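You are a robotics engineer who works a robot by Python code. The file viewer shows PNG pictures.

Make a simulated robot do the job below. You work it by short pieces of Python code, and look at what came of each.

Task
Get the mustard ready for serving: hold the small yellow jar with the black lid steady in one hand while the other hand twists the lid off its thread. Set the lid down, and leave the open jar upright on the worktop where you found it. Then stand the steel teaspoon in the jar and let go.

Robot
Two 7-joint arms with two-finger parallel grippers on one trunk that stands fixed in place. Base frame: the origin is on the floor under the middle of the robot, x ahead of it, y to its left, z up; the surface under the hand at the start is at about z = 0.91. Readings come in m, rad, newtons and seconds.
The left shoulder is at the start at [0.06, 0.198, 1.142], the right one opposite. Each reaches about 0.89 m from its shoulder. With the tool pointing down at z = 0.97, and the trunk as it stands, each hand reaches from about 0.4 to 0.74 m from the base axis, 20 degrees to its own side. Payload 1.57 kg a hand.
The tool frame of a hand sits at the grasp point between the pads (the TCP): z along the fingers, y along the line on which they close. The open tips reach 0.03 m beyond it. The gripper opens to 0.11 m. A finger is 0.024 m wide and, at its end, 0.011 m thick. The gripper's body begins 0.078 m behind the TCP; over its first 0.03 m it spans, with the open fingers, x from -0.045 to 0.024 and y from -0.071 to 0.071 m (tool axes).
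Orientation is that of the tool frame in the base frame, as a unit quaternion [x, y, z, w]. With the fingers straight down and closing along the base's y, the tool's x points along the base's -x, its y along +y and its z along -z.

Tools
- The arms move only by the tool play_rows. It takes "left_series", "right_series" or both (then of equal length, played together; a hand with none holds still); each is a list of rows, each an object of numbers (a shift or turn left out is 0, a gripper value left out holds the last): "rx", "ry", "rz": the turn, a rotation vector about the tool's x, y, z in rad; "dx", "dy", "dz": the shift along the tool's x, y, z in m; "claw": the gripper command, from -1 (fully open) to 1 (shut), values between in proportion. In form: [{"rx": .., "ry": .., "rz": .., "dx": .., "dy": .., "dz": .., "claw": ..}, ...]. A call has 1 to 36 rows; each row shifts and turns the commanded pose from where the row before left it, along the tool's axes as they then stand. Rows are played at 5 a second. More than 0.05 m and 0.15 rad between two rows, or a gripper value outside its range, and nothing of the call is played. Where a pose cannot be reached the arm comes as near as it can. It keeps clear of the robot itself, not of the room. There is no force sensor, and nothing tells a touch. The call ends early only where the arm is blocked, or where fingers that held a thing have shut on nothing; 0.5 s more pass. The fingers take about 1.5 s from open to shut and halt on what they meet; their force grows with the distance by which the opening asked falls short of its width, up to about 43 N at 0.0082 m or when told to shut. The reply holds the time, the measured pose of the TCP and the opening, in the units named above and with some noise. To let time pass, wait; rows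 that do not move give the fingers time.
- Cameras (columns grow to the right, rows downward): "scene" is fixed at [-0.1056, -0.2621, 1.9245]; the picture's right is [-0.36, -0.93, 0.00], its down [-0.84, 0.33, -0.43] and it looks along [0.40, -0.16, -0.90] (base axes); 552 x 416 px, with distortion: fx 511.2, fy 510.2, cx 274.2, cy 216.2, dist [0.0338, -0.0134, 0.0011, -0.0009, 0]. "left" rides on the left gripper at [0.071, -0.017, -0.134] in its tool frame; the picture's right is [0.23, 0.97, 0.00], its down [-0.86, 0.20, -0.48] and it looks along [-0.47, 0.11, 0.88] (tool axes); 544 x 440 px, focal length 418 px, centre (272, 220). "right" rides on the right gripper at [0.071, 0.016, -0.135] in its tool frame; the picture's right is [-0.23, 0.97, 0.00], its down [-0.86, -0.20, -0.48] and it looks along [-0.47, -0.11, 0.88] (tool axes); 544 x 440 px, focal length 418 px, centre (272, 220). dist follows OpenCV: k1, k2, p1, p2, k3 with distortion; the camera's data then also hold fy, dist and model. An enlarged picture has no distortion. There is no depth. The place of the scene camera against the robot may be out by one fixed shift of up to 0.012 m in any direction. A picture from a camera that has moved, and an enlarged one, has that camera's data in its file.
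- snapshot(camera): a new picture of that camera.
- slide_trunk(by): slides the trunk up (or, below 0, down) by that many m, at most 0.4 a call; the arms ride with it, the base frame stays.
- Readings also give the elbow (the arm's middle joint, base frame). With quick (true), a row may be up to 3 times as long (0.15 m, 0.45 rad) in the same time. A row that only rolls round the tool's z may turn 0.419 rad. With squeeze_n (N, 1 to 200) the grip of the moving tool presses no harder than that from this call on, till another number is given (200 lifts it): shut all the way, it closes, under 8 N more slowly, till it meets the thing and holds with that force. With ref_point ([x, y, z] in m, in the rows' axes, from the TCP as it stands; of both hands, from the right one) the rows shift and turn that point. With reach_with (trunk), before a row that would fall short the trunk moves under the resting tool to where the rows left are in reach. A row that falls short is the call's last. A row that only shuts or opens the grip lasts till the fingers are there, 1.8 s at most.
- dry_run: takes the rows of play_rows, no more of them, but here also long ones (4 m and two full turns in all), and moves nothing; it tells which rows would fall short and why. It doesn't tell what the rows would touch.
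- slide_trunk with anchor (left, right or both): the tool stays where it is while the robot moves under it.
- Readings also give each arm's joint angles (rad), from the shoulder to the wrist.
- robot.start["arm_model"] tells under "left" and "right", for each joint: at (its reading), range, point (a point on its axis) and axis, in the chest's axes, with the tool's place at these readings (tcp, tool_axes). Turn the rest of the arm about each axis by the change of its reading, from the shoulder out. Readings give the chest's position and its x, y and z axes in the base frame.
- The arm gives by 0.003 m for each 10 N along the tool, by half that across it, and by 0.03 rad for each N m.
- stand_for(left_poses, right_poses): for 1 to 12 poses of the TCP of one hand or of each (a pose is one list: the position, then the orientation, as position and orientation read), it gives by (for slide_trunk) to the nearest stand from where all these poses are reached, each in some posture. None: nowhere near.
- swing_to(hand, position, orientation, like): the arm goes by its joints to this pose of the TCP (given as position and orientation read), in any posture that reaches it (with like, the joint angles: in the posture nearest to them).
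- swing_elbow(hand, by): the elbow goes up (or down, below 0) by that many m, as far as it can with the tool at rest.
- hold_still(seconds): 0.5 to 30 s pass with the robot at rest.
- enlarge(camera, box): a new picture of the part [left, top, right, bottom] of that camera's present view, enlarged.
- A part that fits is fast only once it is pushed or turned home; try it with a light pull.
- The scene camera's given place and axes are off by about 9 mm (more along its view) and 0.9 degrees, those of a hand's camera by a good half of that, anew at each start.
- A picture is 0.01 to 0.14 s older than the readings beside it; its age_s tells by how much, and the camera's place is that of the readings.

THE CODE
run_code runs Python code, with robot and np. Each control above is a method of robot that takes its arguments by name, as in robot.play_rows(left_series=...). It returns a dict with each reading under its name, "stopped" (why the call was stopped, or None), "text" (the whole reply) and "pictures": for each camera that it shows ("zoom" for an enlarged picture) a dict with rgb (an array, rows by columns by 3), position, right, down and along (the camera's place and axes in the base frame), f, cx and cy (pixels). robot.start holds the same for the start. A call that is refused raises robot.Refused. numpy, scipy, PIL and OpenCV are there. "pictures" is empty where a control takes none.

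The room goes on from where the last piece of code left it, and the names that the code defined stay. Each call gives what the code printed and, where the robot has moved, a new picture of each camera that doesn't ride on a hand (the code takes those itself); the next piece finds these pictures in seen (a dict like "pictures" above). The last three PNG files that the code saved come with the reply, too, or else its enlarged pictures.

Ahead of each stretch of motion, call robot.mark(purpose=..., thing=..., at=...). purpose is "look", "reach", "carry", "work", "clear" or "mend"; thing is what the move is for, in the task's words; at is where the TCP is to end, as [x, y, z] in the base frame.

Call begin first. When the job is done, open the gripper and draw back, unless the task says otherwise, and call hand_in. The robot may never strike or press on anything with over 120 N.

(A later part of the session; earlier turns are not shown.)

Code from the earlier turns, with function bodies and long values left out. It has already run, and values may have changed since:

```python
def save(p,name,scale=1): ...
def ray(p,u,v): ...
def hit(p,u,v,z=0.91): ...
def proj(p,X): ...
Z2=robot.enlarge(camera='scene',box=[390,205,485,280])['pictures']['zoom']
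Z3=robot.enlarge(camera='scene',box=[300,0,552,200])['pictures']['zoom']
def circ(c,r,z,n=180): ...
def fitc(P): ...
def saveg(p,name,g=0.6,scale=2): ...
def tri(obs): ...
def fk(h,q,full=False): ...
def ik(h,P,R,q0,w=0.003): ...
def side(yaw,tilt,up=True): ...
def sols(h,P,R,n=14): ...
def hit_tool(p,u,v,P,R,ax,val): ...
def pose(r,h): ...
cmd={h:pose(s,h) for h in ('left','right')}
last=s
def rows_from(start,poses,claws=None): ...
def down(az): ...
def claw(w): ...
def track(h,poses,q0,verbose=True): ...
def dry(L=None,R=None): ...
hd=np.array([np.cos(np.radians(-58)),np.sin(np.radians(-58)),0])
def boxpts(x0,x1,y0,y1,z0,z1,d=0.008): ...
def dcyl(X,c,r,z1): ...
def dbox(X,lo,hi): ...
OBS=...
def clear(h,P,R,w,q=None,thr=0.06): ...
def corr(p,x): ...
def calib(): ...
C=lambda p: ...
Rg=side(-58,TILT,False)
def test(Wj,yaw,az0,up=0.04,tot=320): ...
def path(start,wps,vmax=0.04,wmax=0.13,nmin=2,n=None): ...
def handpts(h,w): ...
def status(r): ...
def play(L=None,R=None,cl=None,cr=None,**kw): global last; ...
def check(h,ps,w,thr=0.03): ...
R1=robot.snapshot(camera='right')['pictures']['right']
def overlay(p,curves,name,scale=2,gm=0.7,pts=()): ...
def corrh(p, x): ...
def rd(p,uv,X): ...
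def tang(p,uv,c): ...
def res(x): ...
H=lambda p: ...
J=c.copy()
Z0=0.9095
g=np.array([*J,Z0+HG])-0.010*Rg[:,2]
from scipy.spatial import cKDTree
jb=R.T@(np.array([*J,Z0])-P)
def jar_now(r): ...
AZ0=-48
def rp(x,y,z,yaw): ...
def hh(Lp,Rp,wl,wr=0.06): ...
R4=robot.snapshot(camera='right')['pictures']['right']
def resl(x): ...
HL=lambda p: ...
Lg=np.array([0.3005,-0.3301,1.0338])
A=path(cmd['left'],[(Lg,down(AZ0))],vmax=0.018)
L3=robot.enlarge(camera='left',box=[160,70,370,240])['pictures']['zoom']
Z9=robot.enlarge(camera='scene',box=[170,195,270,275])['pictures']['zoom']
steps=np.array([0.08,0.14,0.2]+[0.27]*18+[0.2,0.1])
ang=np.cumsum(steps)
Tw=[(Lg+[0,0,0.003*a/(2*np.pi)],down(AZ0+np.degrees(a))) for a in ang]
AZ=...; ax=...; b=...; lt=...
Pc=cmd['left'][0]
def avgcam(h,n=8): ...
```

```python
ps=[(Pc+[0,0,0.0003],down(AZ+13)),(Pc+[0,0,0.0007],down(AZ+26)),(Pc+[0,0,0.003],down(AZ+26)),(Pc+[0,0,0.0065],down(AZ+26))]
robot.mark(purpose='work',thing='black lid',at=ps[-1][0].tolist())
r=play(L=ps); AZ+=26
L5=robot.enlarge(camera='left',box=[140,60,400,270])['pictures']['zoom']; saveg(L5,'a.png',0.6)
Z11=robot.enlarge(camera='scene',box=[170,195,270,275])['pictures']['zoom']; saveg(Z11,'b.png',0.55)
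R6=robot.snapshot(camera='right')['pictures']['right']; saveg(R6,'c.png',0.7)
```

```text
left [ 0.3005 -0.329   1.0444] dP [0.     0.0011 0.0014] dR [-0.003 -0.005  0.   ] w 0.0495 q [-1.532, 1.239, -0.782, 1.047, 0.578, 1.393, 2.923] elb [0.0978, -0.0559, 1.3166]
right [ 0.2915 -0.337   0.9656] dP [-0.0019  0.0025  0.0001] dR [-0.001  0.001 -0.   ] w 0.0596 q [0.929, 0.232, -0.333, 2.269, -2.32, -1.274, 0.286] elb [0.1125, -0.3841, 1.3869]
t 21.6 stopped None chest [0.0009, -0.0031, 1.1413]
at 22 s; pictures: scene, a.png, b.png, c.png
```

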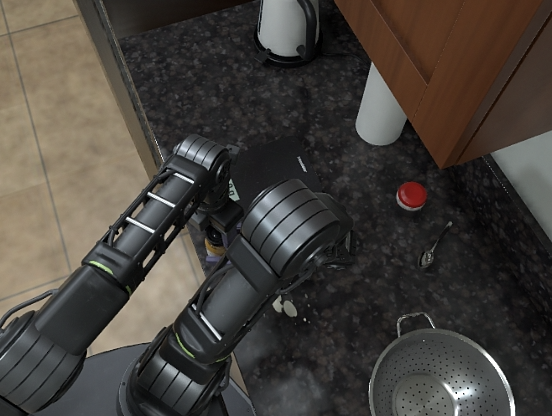

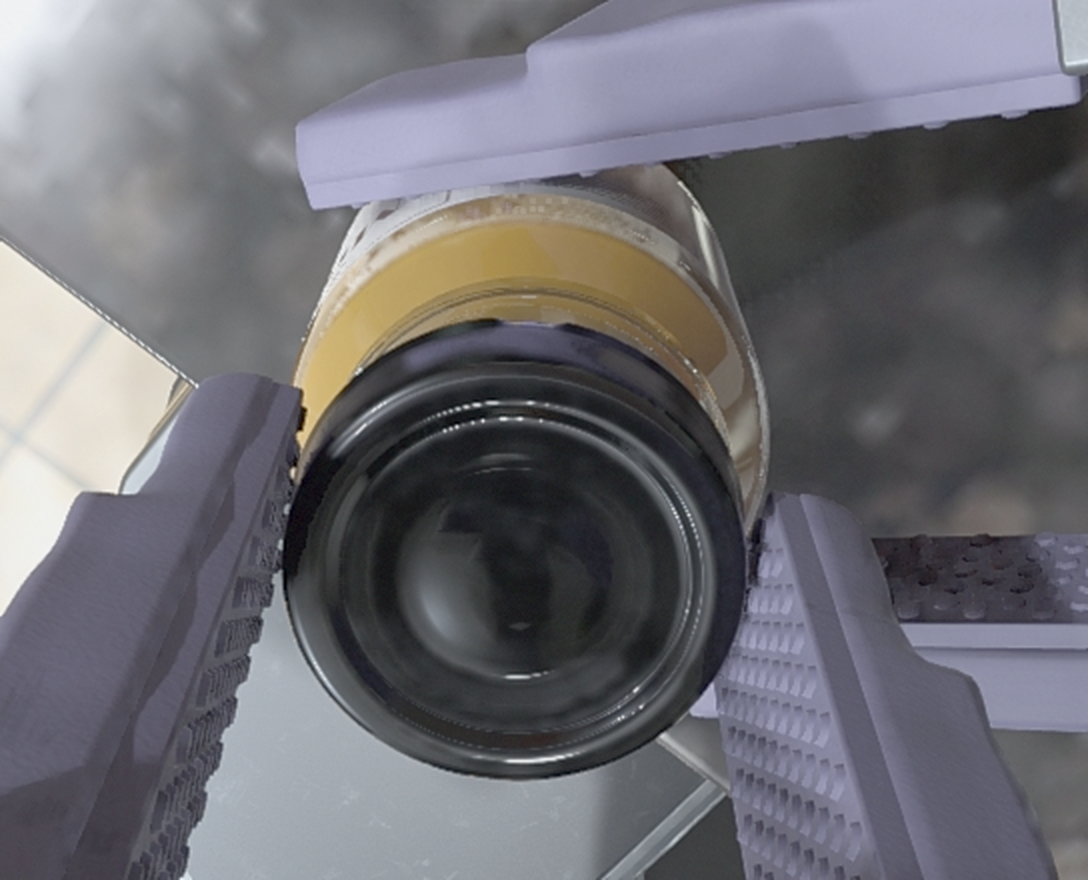

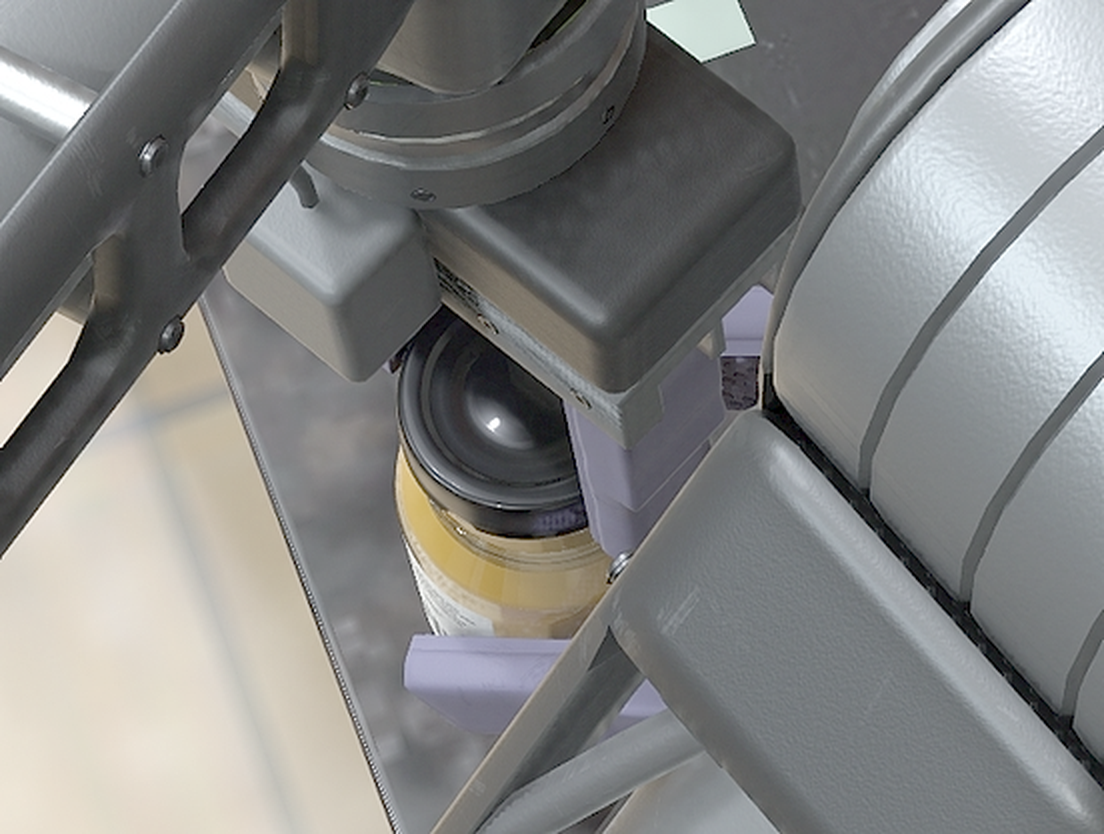

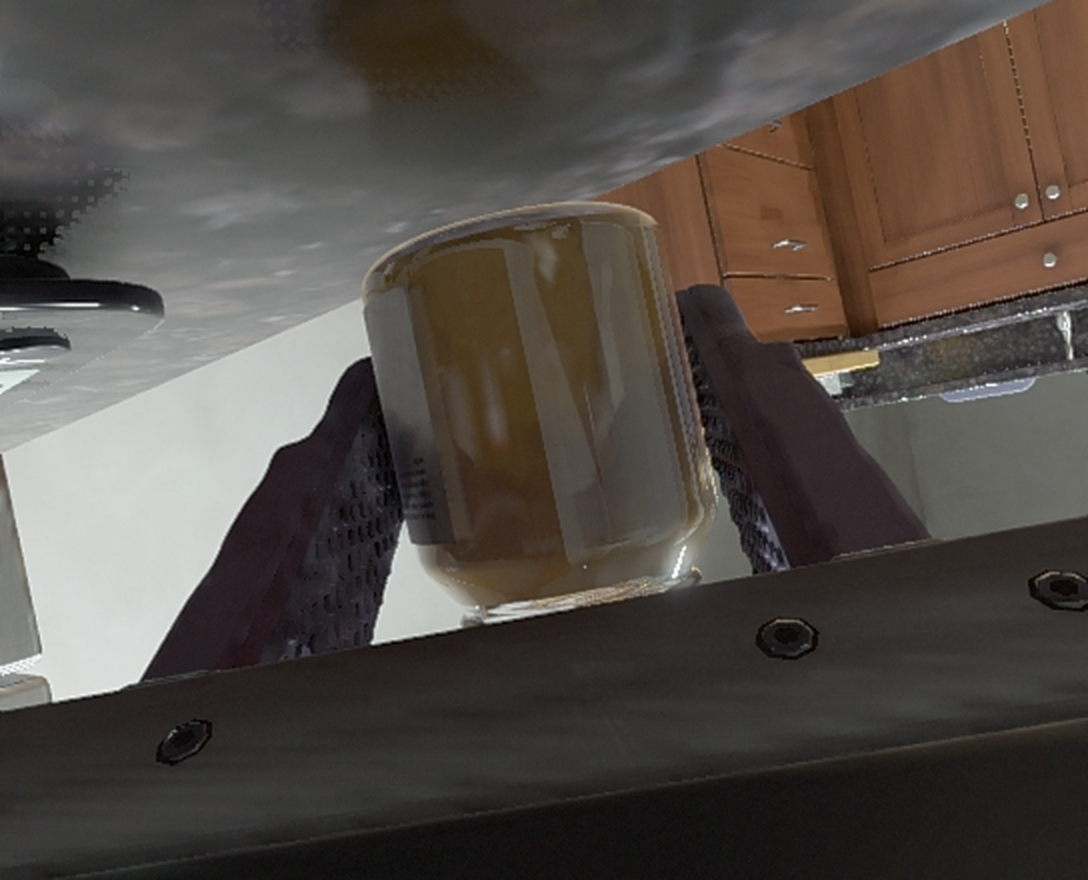

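```python
Pc=cmd['left'][0]
lidspot=np.array([0.268,-0.345,0.9396])
Lup=[(Pc+[0,0,0.008],down(AZ-2)),(Pc+[0,0.001,0.019],down(AZ-8))]
hover=(g+[0,0,0.018],Rg)
Rb=[cmd['right']]*2+path(cmd['right'],[rp(0.316,-0.372,0.935,43),rp(0.345,-0.50,0.952,0),rp(0.34,-0.65,0.945,-47),hover],vmax=0.032,wmax=0.125)
nwait=5
Ld=path(Lup[-1],[(lidspot+[0.002,0.001,0.03],down(AZ-35)),(lidspot+[0,0,0.007],down(AZ-38))],vmax=0.022)+[(lidspot+[0,0,0.002],down(AZ-38)),(lidspot,down(AZ-38))]
Lb=Lup+[Lup[-1]]*nwait+Ld
print(len(Lb),len(Rb))
N=max(len(Lb),len(Rb)); Lb+=[Lb[-1]]*(N-len(Lb)); Rb+=[Rb[-1]]*(N-len(Rb))
def jarpts(Rp):
    b=Rp[0]+Rp[1]@jb; return np.vstack([circ(b,r_,b[2]+z_,40) for r_,z_ in((.03,0),(.03,.055),(.023,.088),(.012,.088))])
for a,b_ in zip(Lb,Rb):
    A=np.vstack([handpts('left',0.05)@a[1].T+a[0]]+[circ(a[0],r_,a[0][2]-.031,40) for r_ in (.025,.012)]); Jp=jarpts(b_)
    print(a[0].round(3),b_[0].round(3),'hh %.3f'%hh(a,b_,0.05),'jar-left %.3f'%cKDTree(A).query(Jp)[0].min(),'jar-scale %.3f'%OBS['scale'](Jp).min(),clear('right',*b_,0.06,thr=0.04))
dry(Lb,Rb)
```

```text
16 19
[ 0.3   -0.33   1.051] [ 0.293 -0.339  0.965] hh 0.023 jar-left 0.006 jar-scale 0.033 {'top': 0.031, 'scale': 0.025}
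[ 0.3   -0.329  1.062] [ 0.293 -0.339  0.965] hh 0.025 jar-left 0.017 jar-scale 0.033 {'top': 0.031, 'scale': 0.025}
[ 0.3   -0.329  1.062] [ 0.298 -0.352  0.968] hh 0.031 jar-left 0.014 jar-scale 0.021 {'top': 0.034, 'scale': 0.014}
[ 0.3   -0.329  1.062] [ 0.305 -0.373  0.973] hh 0.035 jar-left 0.009 jar-scale 0.005 {'top': 0.039, 'scale': 0.014}
[ 0.3   -0.329  1.062] [ 0.312 -0.395  0.977] hh 0.036 jar-left 0.015 jar-scale 0.003 {'scale': 0.018}
[ 0.3   -0.329  1.062] [ 0.318 -0.415  0.981] hh 0.043 jar-left 0.037 jar-scale 0.007 {'scale': 0.022}
[ 0.3   -0.329  1.062] [ 0.324 -0.435  0.985] hh 0.051 jar-left 0.059 jar-scale 0.010 {'scale': 0.026}
[ 0.295 -0.332  1.052] [ 0.328 -0.455  0.988] hh 0.061 jar-left 0.075 jar-scale 0.014 {'scale': 0.029}
[ 0.288 -0.335  1.036] [ 0.332 -0.474  0.99 ] hh 0.070 jar-left 0.093 jar-scale 0.016 {'scale': 0.031}
[ 0.28  -0.339  1.016] [ 0.333 -0.494  0.991] hh 0.072 jar-left 0.115 jar-scale 0.017 {'scale': 0.032}
[ 0.275 -0.342  0.996] [ 0.333 -0.515  0.991] hh 0.048 jar-left 0.108 jar-scale 0.017 {'scale': 0.032}
[ 0.271 -0.344  0.975] [ 0.333 -0.536  0.991] hh 0.034 jar-left 0.111 jar-scale 0.017 {'scale': 0.032}
[ 0.269 -0.345  0.957] [ 0.333 -0.557  0.99 ] hh 0.040 jar-left 0.121 jar-scale 0.016 {'scale': 0.031}
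[ 0.268 -0.345  0.947] [ 0.333 -0.579  0.989] hh 0.048 jar-left 0.138 jar-scale 0.015 {'scale': 0.03}
[ 0.268 -0.345  0.942] [ 0.333 -0.601  0.988] hh 0.043 jar-left 0.158 jar-scale 0.014 {'scale': 0.029}
[ 0.268 -0.345  0.94 ] [ 0.332 -0.623  0.986] hh 0.039 jar-left 0.180 jar-scale 0.020 {'scale': 0.034}
[ 0.268 -0.345  0.94 ] [ 0.332 -0.646  0.984] hh 0.031 jar-left 0.203 jar-scale 0.041 {}
[ 0.268 -0.345  0.94 ] [ 0.33  -0.666  0.974] hh 0.022 jar-left 0.224 jar-scale 0.061 {'timer': 0.035, 'top': 0.039}
[ 0.268 -0.345  0.94 ] [ 0.328 -0.678  0.966] hh 0.015 jar-left 0.237 jar-scale 0.074 {'timer': 0.025, 'top': 0.032}
every row is in reach
at 22 s; pictures: scene
```

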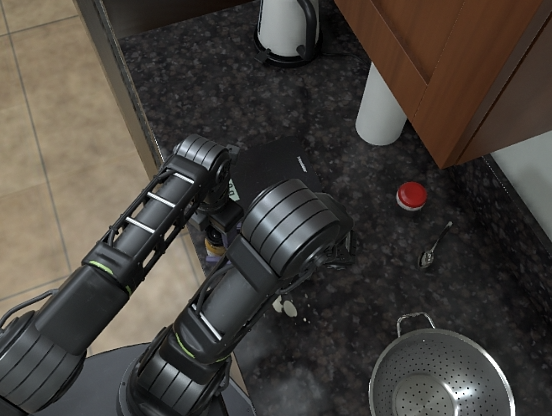

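```python
lidspot=np.array([0.300,-0.335,0.9396])
Lup=[(Pc+[0,0,0.009],down(AZ-2)),(Pc+[0,0.001,0.021],down(AZ-7))]
Rb=[cmd['right']]*2+path(cmd['right'],[rp(0.304,-0.385,0.935,42),rp(0.322,-0.51,0.952,0),rp(0.334,-0.65,0.945,-47),hover],vmax=0.032,wmax=0.125)
nwait=6
Ld=path(Lup[-1],[(lidspot+[0,0,0.007],down(AZ-8))],vmax=0.022)+[(lidspot+[0,0,0.002],down(AZ-8)),(lidspot,down(AZ-8))]
Lb=Lup+[Lup[-1]]*nwait+Ld
print(len(Lb),len(Rb))
N=max(len(Lb),len(Rb)); Lb+=[Lb[-1]]*(N-len(Lb)); Rb+=[Rb[-1]]*(N-len(Rb))
for a,b_ in zip(Lb,Rb):
    A=np.vstack([handpts('left',0.05)@a[1].T+a[0]]+[circ(a[0],r_,a[0][2]-.031,40) for r_ in (.025,.012)]); Jp=jarpts(b_)
    print(a[0].round(3),b_[0].round(3),'hh %.3f'%hh(a,b_,0.05),'jar-left %.3f'%cKDTree(A).query(Jp)[0].min(),'jar-scale %.3f'%OBS['scale'](Jp).min(),clear('right',*b_,0.06,thr=0.04))
dry(Lb,Rb)
```

```text
17 19
[ 0.3   -0.33   1.052] [ 0.293 -0.339  0.965] hh 0.023 jar-left 0.007 jar-scale 0.033 {'top': 0.031, 'scale': 0.025}
[ 0.3   -0.329  1.064] [ 0.293 -0.339  0.965] hh 0.025 jar-left 0.019 jar-scale 0.033 {'top': 0.031, 'scale': 0.025}
[ 0.3   -0.329  1.064] [ 0.294 -0.355  0.968] hh 0.036 jar-left 0.016 jar-scale 0.023 {'top': 0.034, 'scale': 0.013}
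[ 0.3   -0.329  1.064] [ 0.295 -0.381  0.973] hh 0.044 jar-left 0.012 jar-scale 0.014 {'top': 0.038, 'scale': 0.015}
[ 0.3   -0.329  1.064] [ 0.296 -0.406  0.977] hh 0.046 jar-left 0.023 jar-scale 0.012 {'scale': 0.019, 'col': 0.036}
[ 0.3   -0.329  1.064] [ 0.299 -0.428  0.981] hh 0.052 jar-left 0.045 jar-scale 0.011 {'scale': 0.023, 'col': 0.03}
[ 0.3   -0.329  1.064] [ 0.301 -0.448  0.984] hh 0.063 jar-left 0.066 jar-scale 0.011 {'scale': 0.027, 'col': 0.029}
[ 0.3   -0.329  1.064] [ 0.304 -0.466  0.988] hh 0.077 jar-left 0.085 jar-scale 0.013 {'scale': 0.03, 'col': 0.029}
[ 0.3   -0.33   1.054] [ 0.307 -0.485  0.99 ] hh 0.085 jar-left 0.101 jar-scale 0.016 {'scale': 0.033, 'col': 0.031}
[ 0.3   -0.33   1.036] [ 0.31  -0.504  0.991] hh 0.090 jar-left 0.120 jar-scale 0.017 {'scale': 0.035, 'col': 0.034}
[ 0.3   -0.332  1.016] [ 0.312 -0.524  0.991] hh 0.092 jar-left 0.135 jar-scale 0.017 {'scale': 0.034, 'col': 0.037}
[ 0.3   -0.333  0.995] [ 0.315 -0.544  0.991] hh 0.098 jar-left 0.136 jar-scale 0.017 {'scale': 0.032}
[ 0.3   -0.334  0.974] [ 0.318 -0.563  0.99 ] hh 0.094 jar-left 0.142 jar-scale 0.016 {'scale': 0.031}
[ 0.3   -0.334  0.957] [ 0.32  -0.583  0.989] hh 0.097 jar-left 0.154 jar-scale 0.015 {'scale': 0.03}
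[ 0.3   -0.335  0.947] [ 0.322 -0.603  0.988] hh 0.100 jar-left 0.172 jar-scale 0.014 {'scale': 0.029}
[ 0.3   -0.335  0.942] [ 0.325 -0.624  0.986] hh 0.091 jar-left 0.193 jar-scale 0.022 {'scale': 0.034}
[ 0.3   -0.335  0.94 ] [ 0.326 -0.646  0.984] hh 0.080 jar-left 0.216 jar-scale 0.042 {}
[ 0.3   -0.335  0.94 ] [ 0.328 -0.666  0.974] hh 0.066 jar-left 0.238 jar-scale 0.061 {'timer': 0.033, 'top': 0.039}
[ 0.3   -0.335  0.94 ] [ 0.328 -0.678  0.966] hh 0.059 jar-left 0.252 jar-scale 0.074 {'timer': 0.025, 'top': 0.032}
every row is in reach
at 22 s; pictures: scene
```

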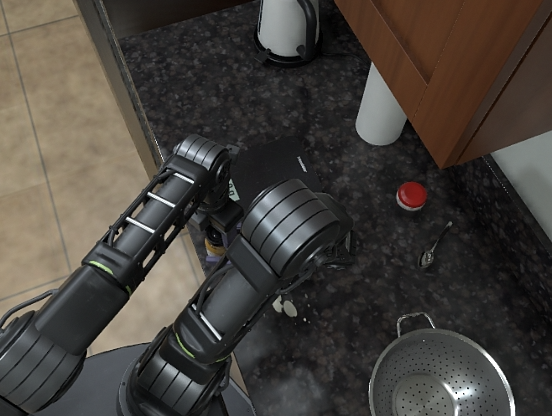

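```python
robot.mark(purpose='carry',thing='black lid',at=lidspot.tolist())
r=play(Lb,Rb)
L6=robot.snapshot(camera='left')['pictures']['left']; saveg(L6,'a.png',0.6)
Z12=robot.enlarge(camera='scene',box=[310,130,430,220])['pictures']['zoom']; saveg(Z12,'b.png',0.7)
R7=robot.snapshot(camera='right')['pictures']['right']; saveg(R7,'c.png',0.7)
```

```text
left [ 0.2996 -0.3343  0.9421] dP [-0.0004  0.0007  0.0025] dR [-0.002  0.001  0.004] w 0.0495 q [-1.421, 1.295, -0.515, 1.133, 0.405, 1.138, 2.859] elb [0.1217, -0.0632, 1.2944]
right [ 0.3268 -0.6758  0.9646] dP [-0.0015  0.0023 -0.0014] dR [ 0.008  0.001 -0.002] w 0.0596 q [0.796, 0.246, -0.314, 2.279, -0.058, -0.773, -0.073] elb [0.1292, -0.3777, 1.3858]
t 25.9 stopped None chest [0.001, -0.0033, 1.1418]
at 26 s; pictures: scene, a.png, b.png, c.png
```

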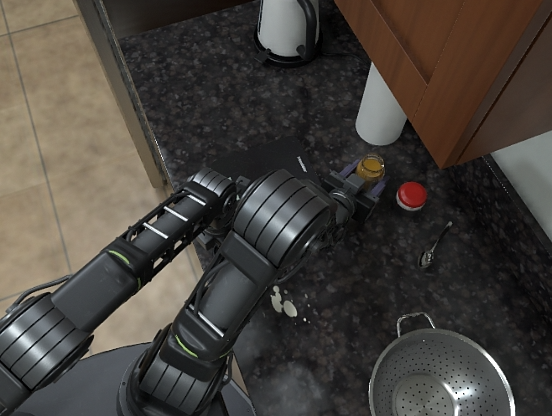

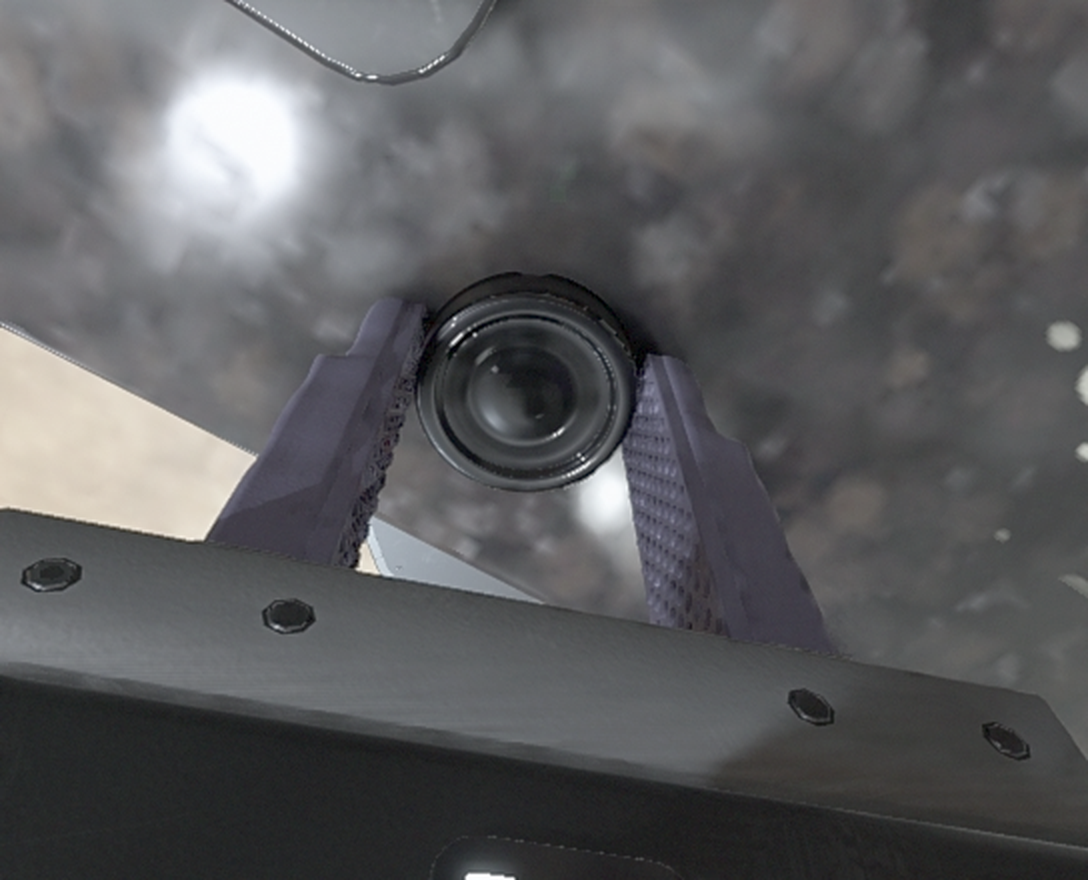

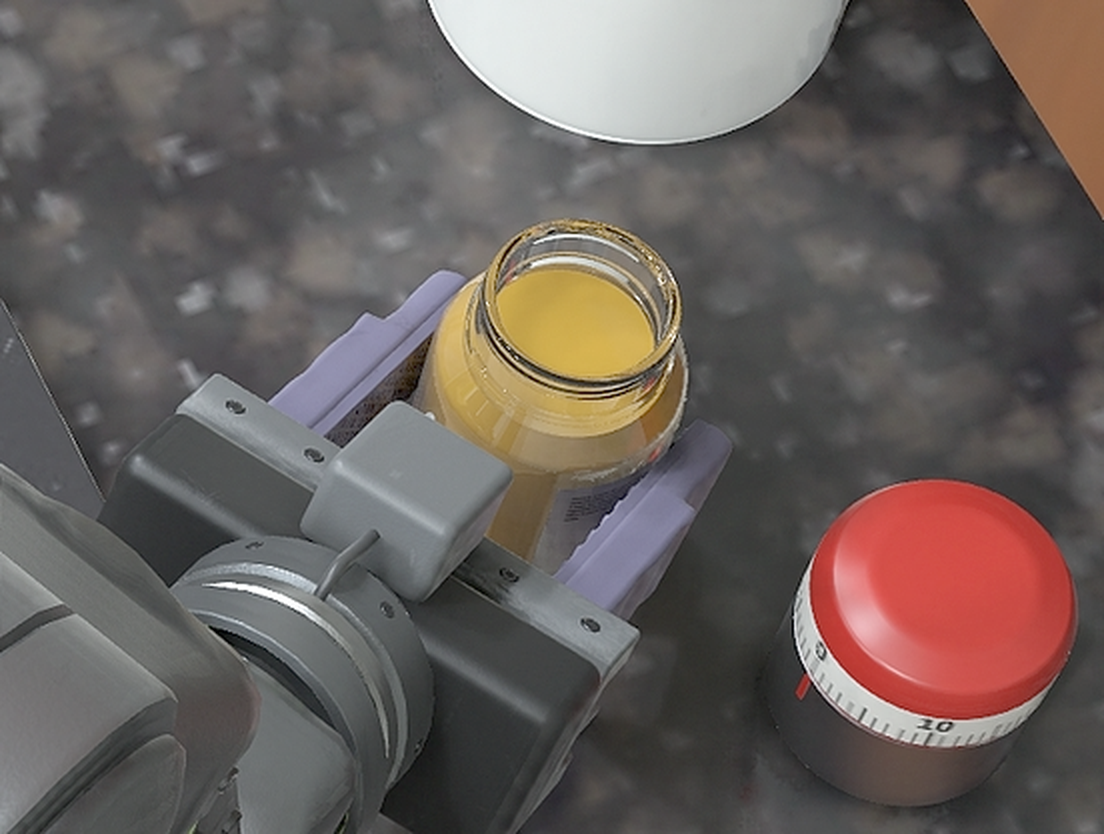

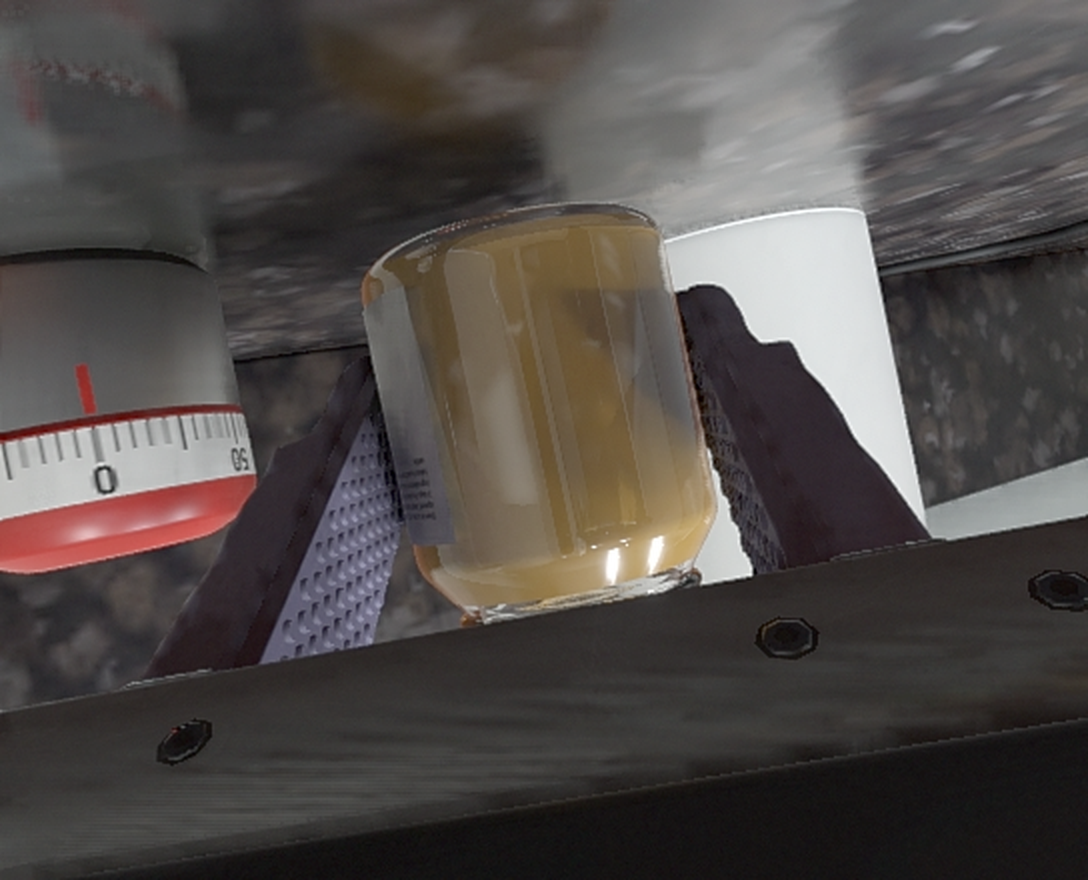

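```python
Rl_=cmd['left'][1]; p1=lidspot-[0,0,0.001]
Lw=[(p1+[0,0,0.012],Rl_)]+path((p1+[0,0,0.012],Rl_),[(p1+[0.002,0.012,0.06],down(AZ-16)),(np.array([0.33,-0.10,1.12]),down(AZ-68))],vmax=0.04)
dry(L=[(p1,Rl_)]+Lw)
robot.mark(purpose='carry',thing='black lid',at=p1.tolist())
r=play(L=[(p1,Rl_),(p1,Rl_)],cl=[None,claw(0.07)])
gs=g-[0,0,0.0003]
Rd=[(g+[0,0,z],Rg) for z in (0.013,0.007,0.003,0.001,-0.0003)]; Rd+=[Rd[-1]]*(len(Lw)-len(Rd))
robot.mark(purpose='carry',thing='open jar',at=gs.tolist())
r=play(Lw,Rd)
R8=robot.snapshot(camera='right')['pictures']['right']; saveg(R8,'a.png',0.7)
Z13=robot.enlarge(camera='scene',box=[400,215,475,272])['pictures']['zoom']; saveg(Z13,'b.png',0.55)
Z14=robot.enlarge(camera='scene',box=[170,195,270,275])['pictures']['zoom']; saveg(Z14,'c.png',0.55)
```

```text
every row is in reach
left [ 0.2997 -0.334   0.9394] dP [-0.0003  0.001   0.0008] dR [0.    0.    0.004] w 0.0702 q [-1.421, 1.299, -0.515, 1.133, 0.403, 1.138, 2.861] elb [0.1221, -0.0626, 1.2969]
right [ 0.327  -0.676   0.9649] dP [-0.0013  0.0021 -0.0011] dR [ 0.007  0.001 -0.   ] w 0.0596 q [0.796, 0.246, -0.314, 2.278, -0.059, -0.775, -0.072] elb [0.1292, -0.3777, 1.3858]
t 26.9 stopped None chest [0.001, -0.0033, 1.1417]
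left [ 0.3289 -0.098   1.122 ] dP [-0.0011  0.002   0.002 ] dR [-0.003 -0.003 -0.003] w 0.0707 q [-1.337, 0.422, -0.503, 1.805, -0.033, 1.222, 1.726] elb [0.1134, 0.1535, 1.4407]
right [ 0.3284 -0.6749  0.9486] dP [0.0001 0.0032 0.0009] dR [ 0.007  0.001 -0.   ] w 0.0596 q [0.81, 0.311, -0.314, 2.26, -0.072, -0.819, -0.047] elb [0.1386, -0.391, 1.373]
t 29.6 stopped None chest [0.0012, -0.0025, 1.1417]
at 30 s; pictures: scene, a.png, b.png, c.png
```

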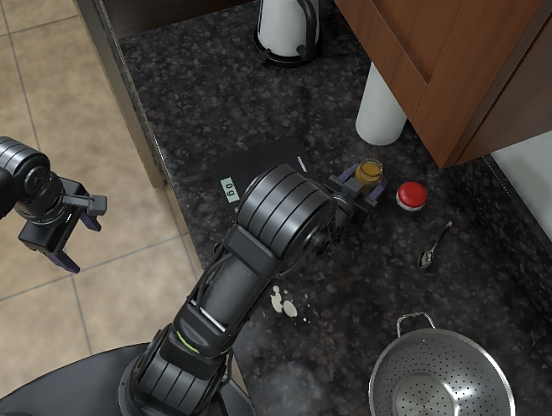

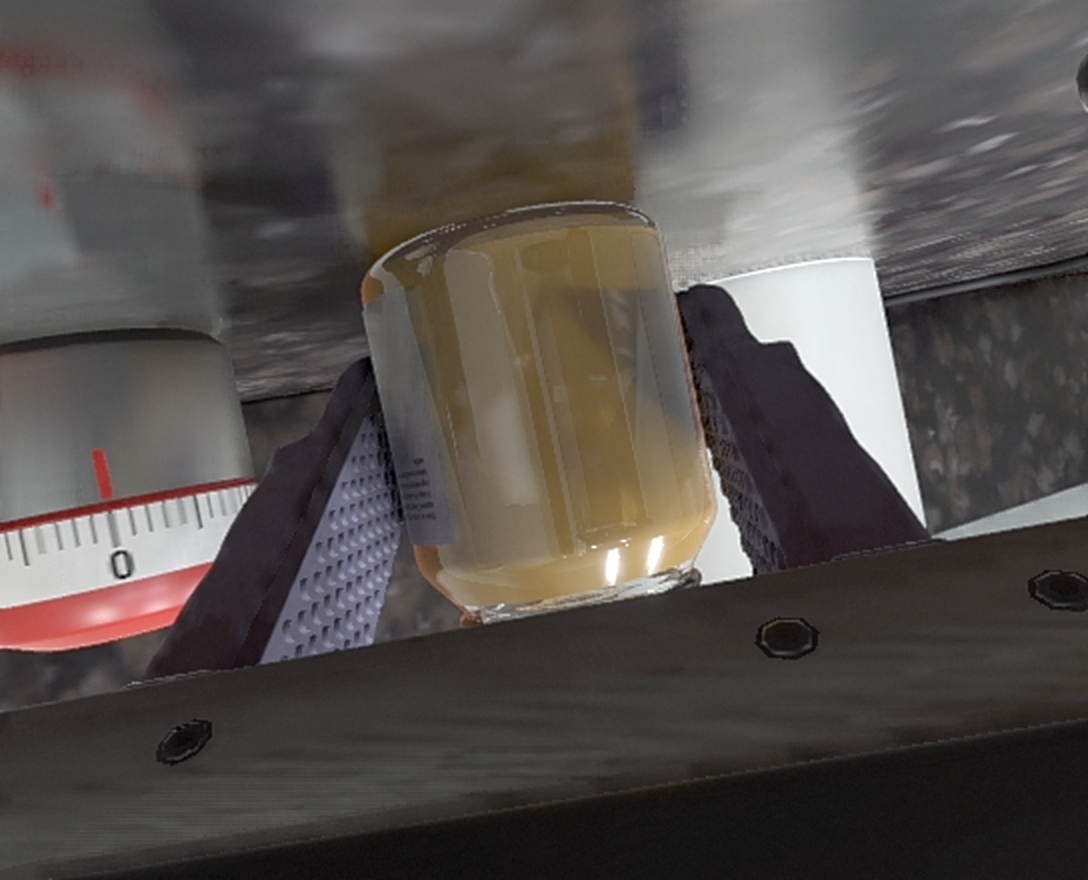

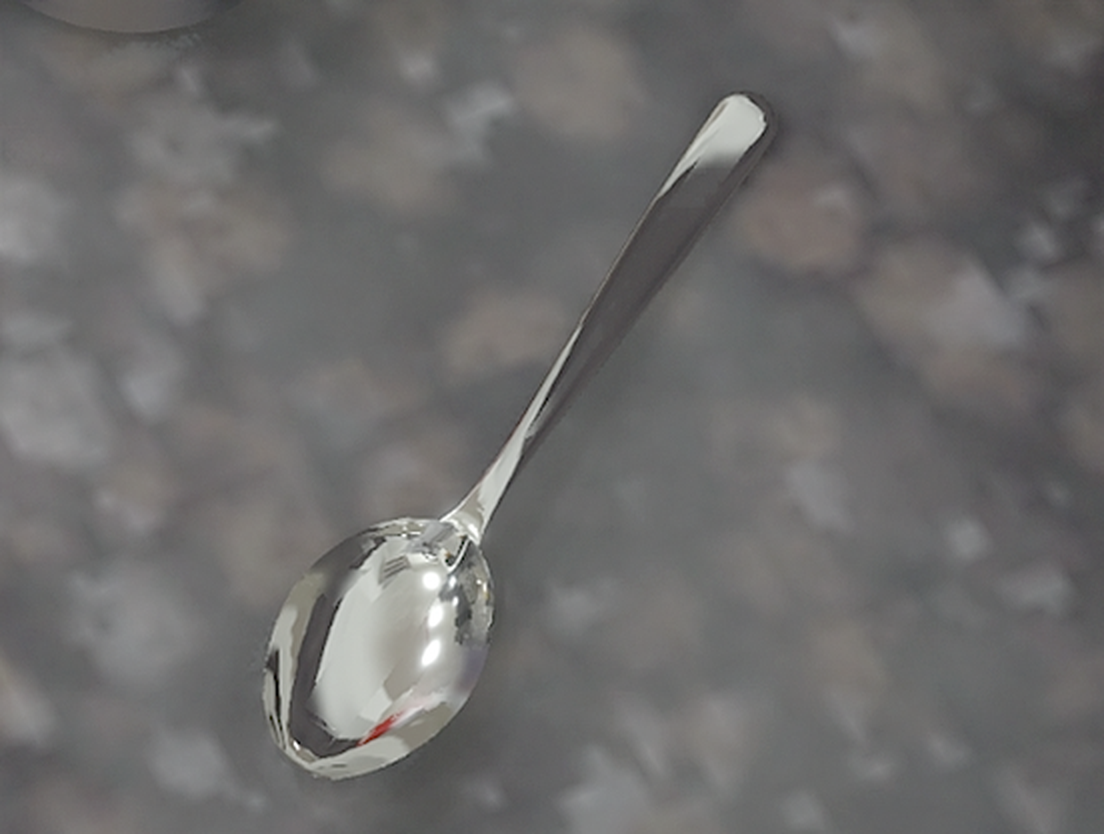

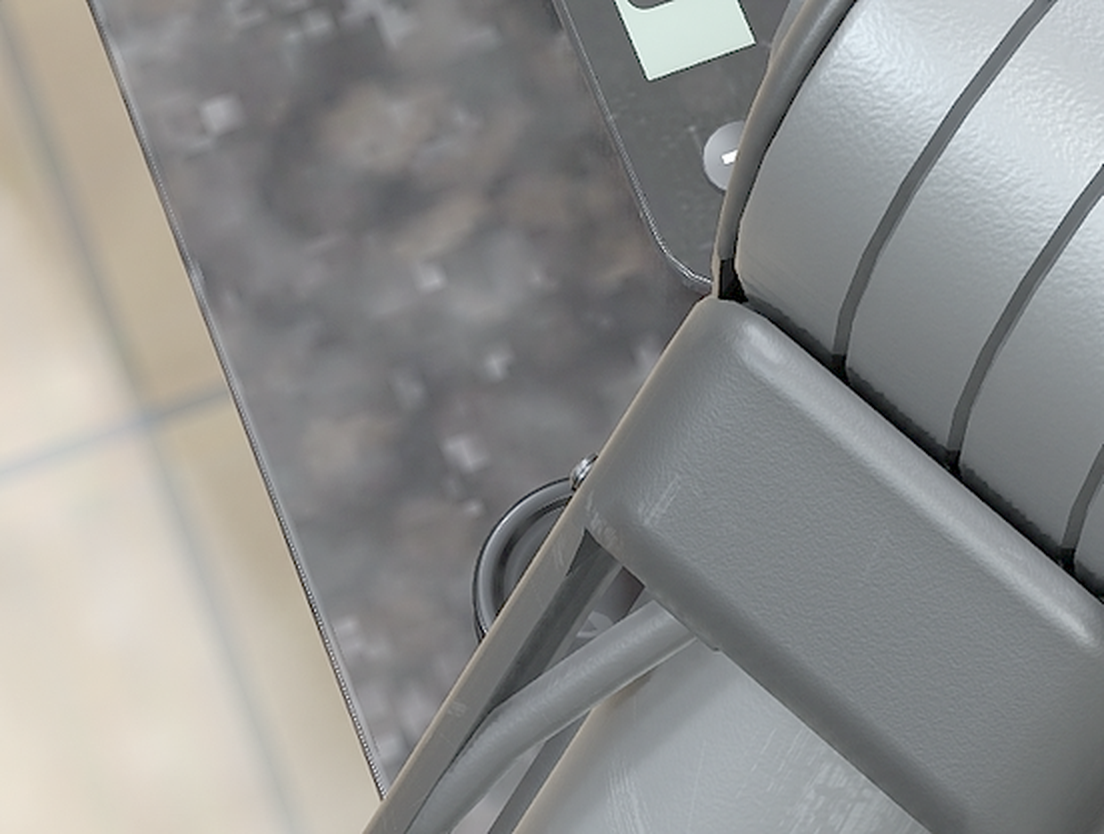

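```python
cz=C(Z13)
sp=dict(end=((755,94),0.912),tip=((300,766),0.918),neck=((463,527),0.918),bl=((300,580),0.918),br=((465,702),0.918),hl=((655,203),0.913),hr=((705,235),0.913),hl2=((705,122),0.912),hr2=((762,158),0.912),ml=((580,325),0.916),mr=((618,348),0.916))
SP={k:hit(cz,uv[0]/2,uv[1]/2,z) for k,(uv,z) in sp.items()}
for k,v in SP.items(): print(k,v)
d=SP['end']-SP['tip']; print('len',np.linalg.norm(d),'dir',np.degrees(np.arctan2(d[1],d[0])))
u=d/np.linalg.norm(d); nrm=np.array([-u[1],u[0],0])
for k,v in SP.items(): print(k,round((v-SP['tip'])@u,4),round((v-SP['tip'])@nrm,4))
zr=0.9095+0.0155+0.0875
print('outer',fitc([hit(C(Z12),a/2,b/2,zr) for a,b in [(483,290),(510,238),(575,218),(645,243),(681,300),(665,355),(600,384),(520,358)]]))
print('inner',fitc([hit(C(Z12),a/2,b/2,zr) for a,b in [(495,292),(520,248),(577,231),(638,254),(669,302),(655,350),(598,373),(527,349)]]))
print('foot',hit(C(Z2),455,5),hit(C(Z2),550,150))
for z in (1.03,1.05,1.06): print(z,hit(C(Z3),395,325,z),hit(C(Z3),462,417,z),hit(C(Z3),410,320,z),hit(C(Z3),478,417,z))
def hity(p,u,v,y):
    o,d=ray(p,u,v); return o+d*(y-o[1])/d[1]
print('foot R1',hit(H(R1),300/2,319/2),hit(H(R1),0,353/2),'top',hity(H(R1),320/2,622/2,-0.88),hity(H(R1),610/2,540/2,-0.88))
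for z in (1.3,1.35,1.4,1.45): print(hit(C(Z3),307,351,z))
```

```text
end [ 0.1828 -0.82    0.912 ]
tip [ 0.1133 -0.7009  0.918 ]
neck [ 0.1367 -0.7411  0.918 ]
bl [ 0.1383 -0.7149  0.918 ]
br [ 0.1129 -0.7278  0.918 ]
hl [ 0.1725 -0.7963  0.913 ]
hr [ 0.1652 -0.8005  0.913 ]
hl2 [ 0.1816 -0.8106  0.912 ]
hr2 [ 0.1732 -0.8155  0.912 ]
ml [ 0.1587 -0.7742  0.916 ]
mr [ 0.1533 -0.7776  0.916 ]
len 0.1381140709688971 dir -59.732524510966016
end 0.1381 0.0
tip 0.0 0.0
neck 0.0465 -0.0001
bl 0.0248 0.0145
br 0.023 -0.0139
hl 0.1124 0.0031
hr 0.1124 -0.0054
hl2 0.1294 0.0037
hr2 0.1294 -0.006
ml 0.0863 0.0022
mr 0.0865 -0.004
outer (array([ 0.3342, -0.6844,  0.0222]), np.float64(0.0004563620870534045))
inner (array([ 0.3339, -0.6843,  0.0192]), np.float64(0.0007410064303979662))
foot [ 0.2014 -0.8792  0.91  ] [ 0.1323 -0.8801  0.91  ]
1.03 [ 0.2554 -0.8935  1.03  ] [ 0.1431 -0.8971  1.03  ] [ 0.2548 -0.9106  1.03  ] [ 0.1374 -0.9113  1.03  ]
1.05 [ 0.2473 -0.8795  1.05  ] [ 0.1376 -0.883   1.05  ] [ 0.2468 -0.8962  1.05  ] [ 0.132  -0.8969  1.05  ]
1.06 [ 0.2433 -0.8725  1.06  ] [ 0.1348 -0.876   1.06  ] [ 0.2428 -0.889   1.06  ] [ 0.1293 -0.8898  1.06  ]
foot R1 [ 0.3162 -0.885   0.91  ] [ 0.1955 -0.8814  0.91  ] top [ 0.2964 -0.88    1.0495] [ 0.4532 -0.88    1.0491]
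[ 0.1514 -0.6372  1.3   ]
[ 0.1309 -0.6076  1.35  ]
[ 0.1105 -0.5781  1.4   ]
[ 0.09   -0.5486  1.45  ]
at 30 s; pictures: none, as the robot has not moved
```

```python
OBS['jar']=lambda X:dcyl(X,J,.03,.997)
SY=-59.7; su=np.array([np.cos(np.radians(SY)),np.sin(np.radians(SY)),0]); sn=np.array([-su[1],su[0],0])
gp=SP['tip']+0.108*su-0.001*sn; gp[2]=Z0
for lean in (0,3):
    Rs_=side(SY,90+lean,False); sg=gp+[0,0,0.001]-0.0304*Rs_[:,2]
    spre=sg+[0,0,0.03]
    B1=path(cmd['right'],[(g-0.052*hd+[0,0,0.035],side(-58,31,False)),(np.array([0.225,-0.665,1.025]),side(-59,58,False)),(np.array([0.175,-0.765,1.0]),side(SY,83,False)),(spre,Rs_)],vmax=0.034,wmax=0.12)
    Ri=side(-58,9,False)
    def ins(z): return (np.array([*J,z+0.108])-0.027*Ri[:,2],Ri)
    print(lean,len(B1)); dry(R=B1+[(sg,Rs_),(spre,Rs_),(np.array([0.22,-0.72,1.08]),side(-59,50,False)),ins(1.012),ins(0.916)])
    if lean==0: check('right',B1,0.08,0.035); print(clear('right',sg,Rs_,0.035))
```

```text
0 12
every row is in reach
[ 0.321 -0.661  0.958] [ 0.8   0.25 -0.32  2.32 -0.06 -0.8  -0.07] {'timer': 0.019, 'top': 0.024, 'scale': 0.033, 'jar': 0.007}
[ 0.309 -0.639  0.975] [ 0.78  0.13 -0.32  2.41 -0.03 -0.74 -0.13] {'timer': 0.03, 'jar': 0.011}
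[ 0.292 -0.635  0.99 ] [ 0.79  0.01 -0.33  2.42 -0.03 -0.56 -0.17] {'timer': 0.03, 'jar': 0.016}
[ 0.272 -0.64   1.005] [ 0.82 -0.1  -0.32  2.37  0.   -0.3  -0.23] {'timer': 0.032, 'jar': 0.012}
[ 0.252 -0.648  1.017] [ 0.92 -0.15 -0.26  2.28  0.02 -0.04 -0.27] {'jar': 0.016}
[ 0.233 -0.66   1.024] [ 0.95 -0.14 -0.27  2.17 -0.01  0.18 -0.26] {'jar': 0.023}
[ 0.216 -0.674  1.024] [ 0.96 -0.09 -0.3   2.03  0.02  0.38 -0.3 ] {'jar': 0.032, 'arm_cab': 0.016}
[ 0.201 -0.701  1.02 ] [ 0.99  0.03 -0.33  1.83  0.07  0.58 -0.36] {'timer': 0.028, 'arm_cab': -0.012}
[ 0.187 -0.733  1.012] [ 1.05  0.19 -0.34  1.59  0.11  0.79 -0.41] {'timer': 0.01, 'arm_cab': -0.029}
[ 0.176 -0.762  1.001] [ 1.11  0.38 -0.34  1.31  0.14  1.01 -0.42] {'timer': -0.003, 'arm_cab': -0.028}
[ 0.17  -0.783  0.985] [ 1.17  0.54 -0.34  1.07  0.16  1.16 -0.42] {'timer': 0.007, 'splash': 0.031, 'arm_cab': -0.008}
[ 0.167 -0.795  0.971] [ 1.21  0.65 -0.34  0.9   0.17  1.26 -0.42] {'timer': 0.01, 'top': 0.031, 'wall': 0.032, 'splash': 0.016, 'arm_cab': 0.017}
{'timer': 0.033, 'top': 0.001, 'wall': 0.032, 'splash': 0.016}
3 13
every row is in reach
at 30 s; pictures: scene
```

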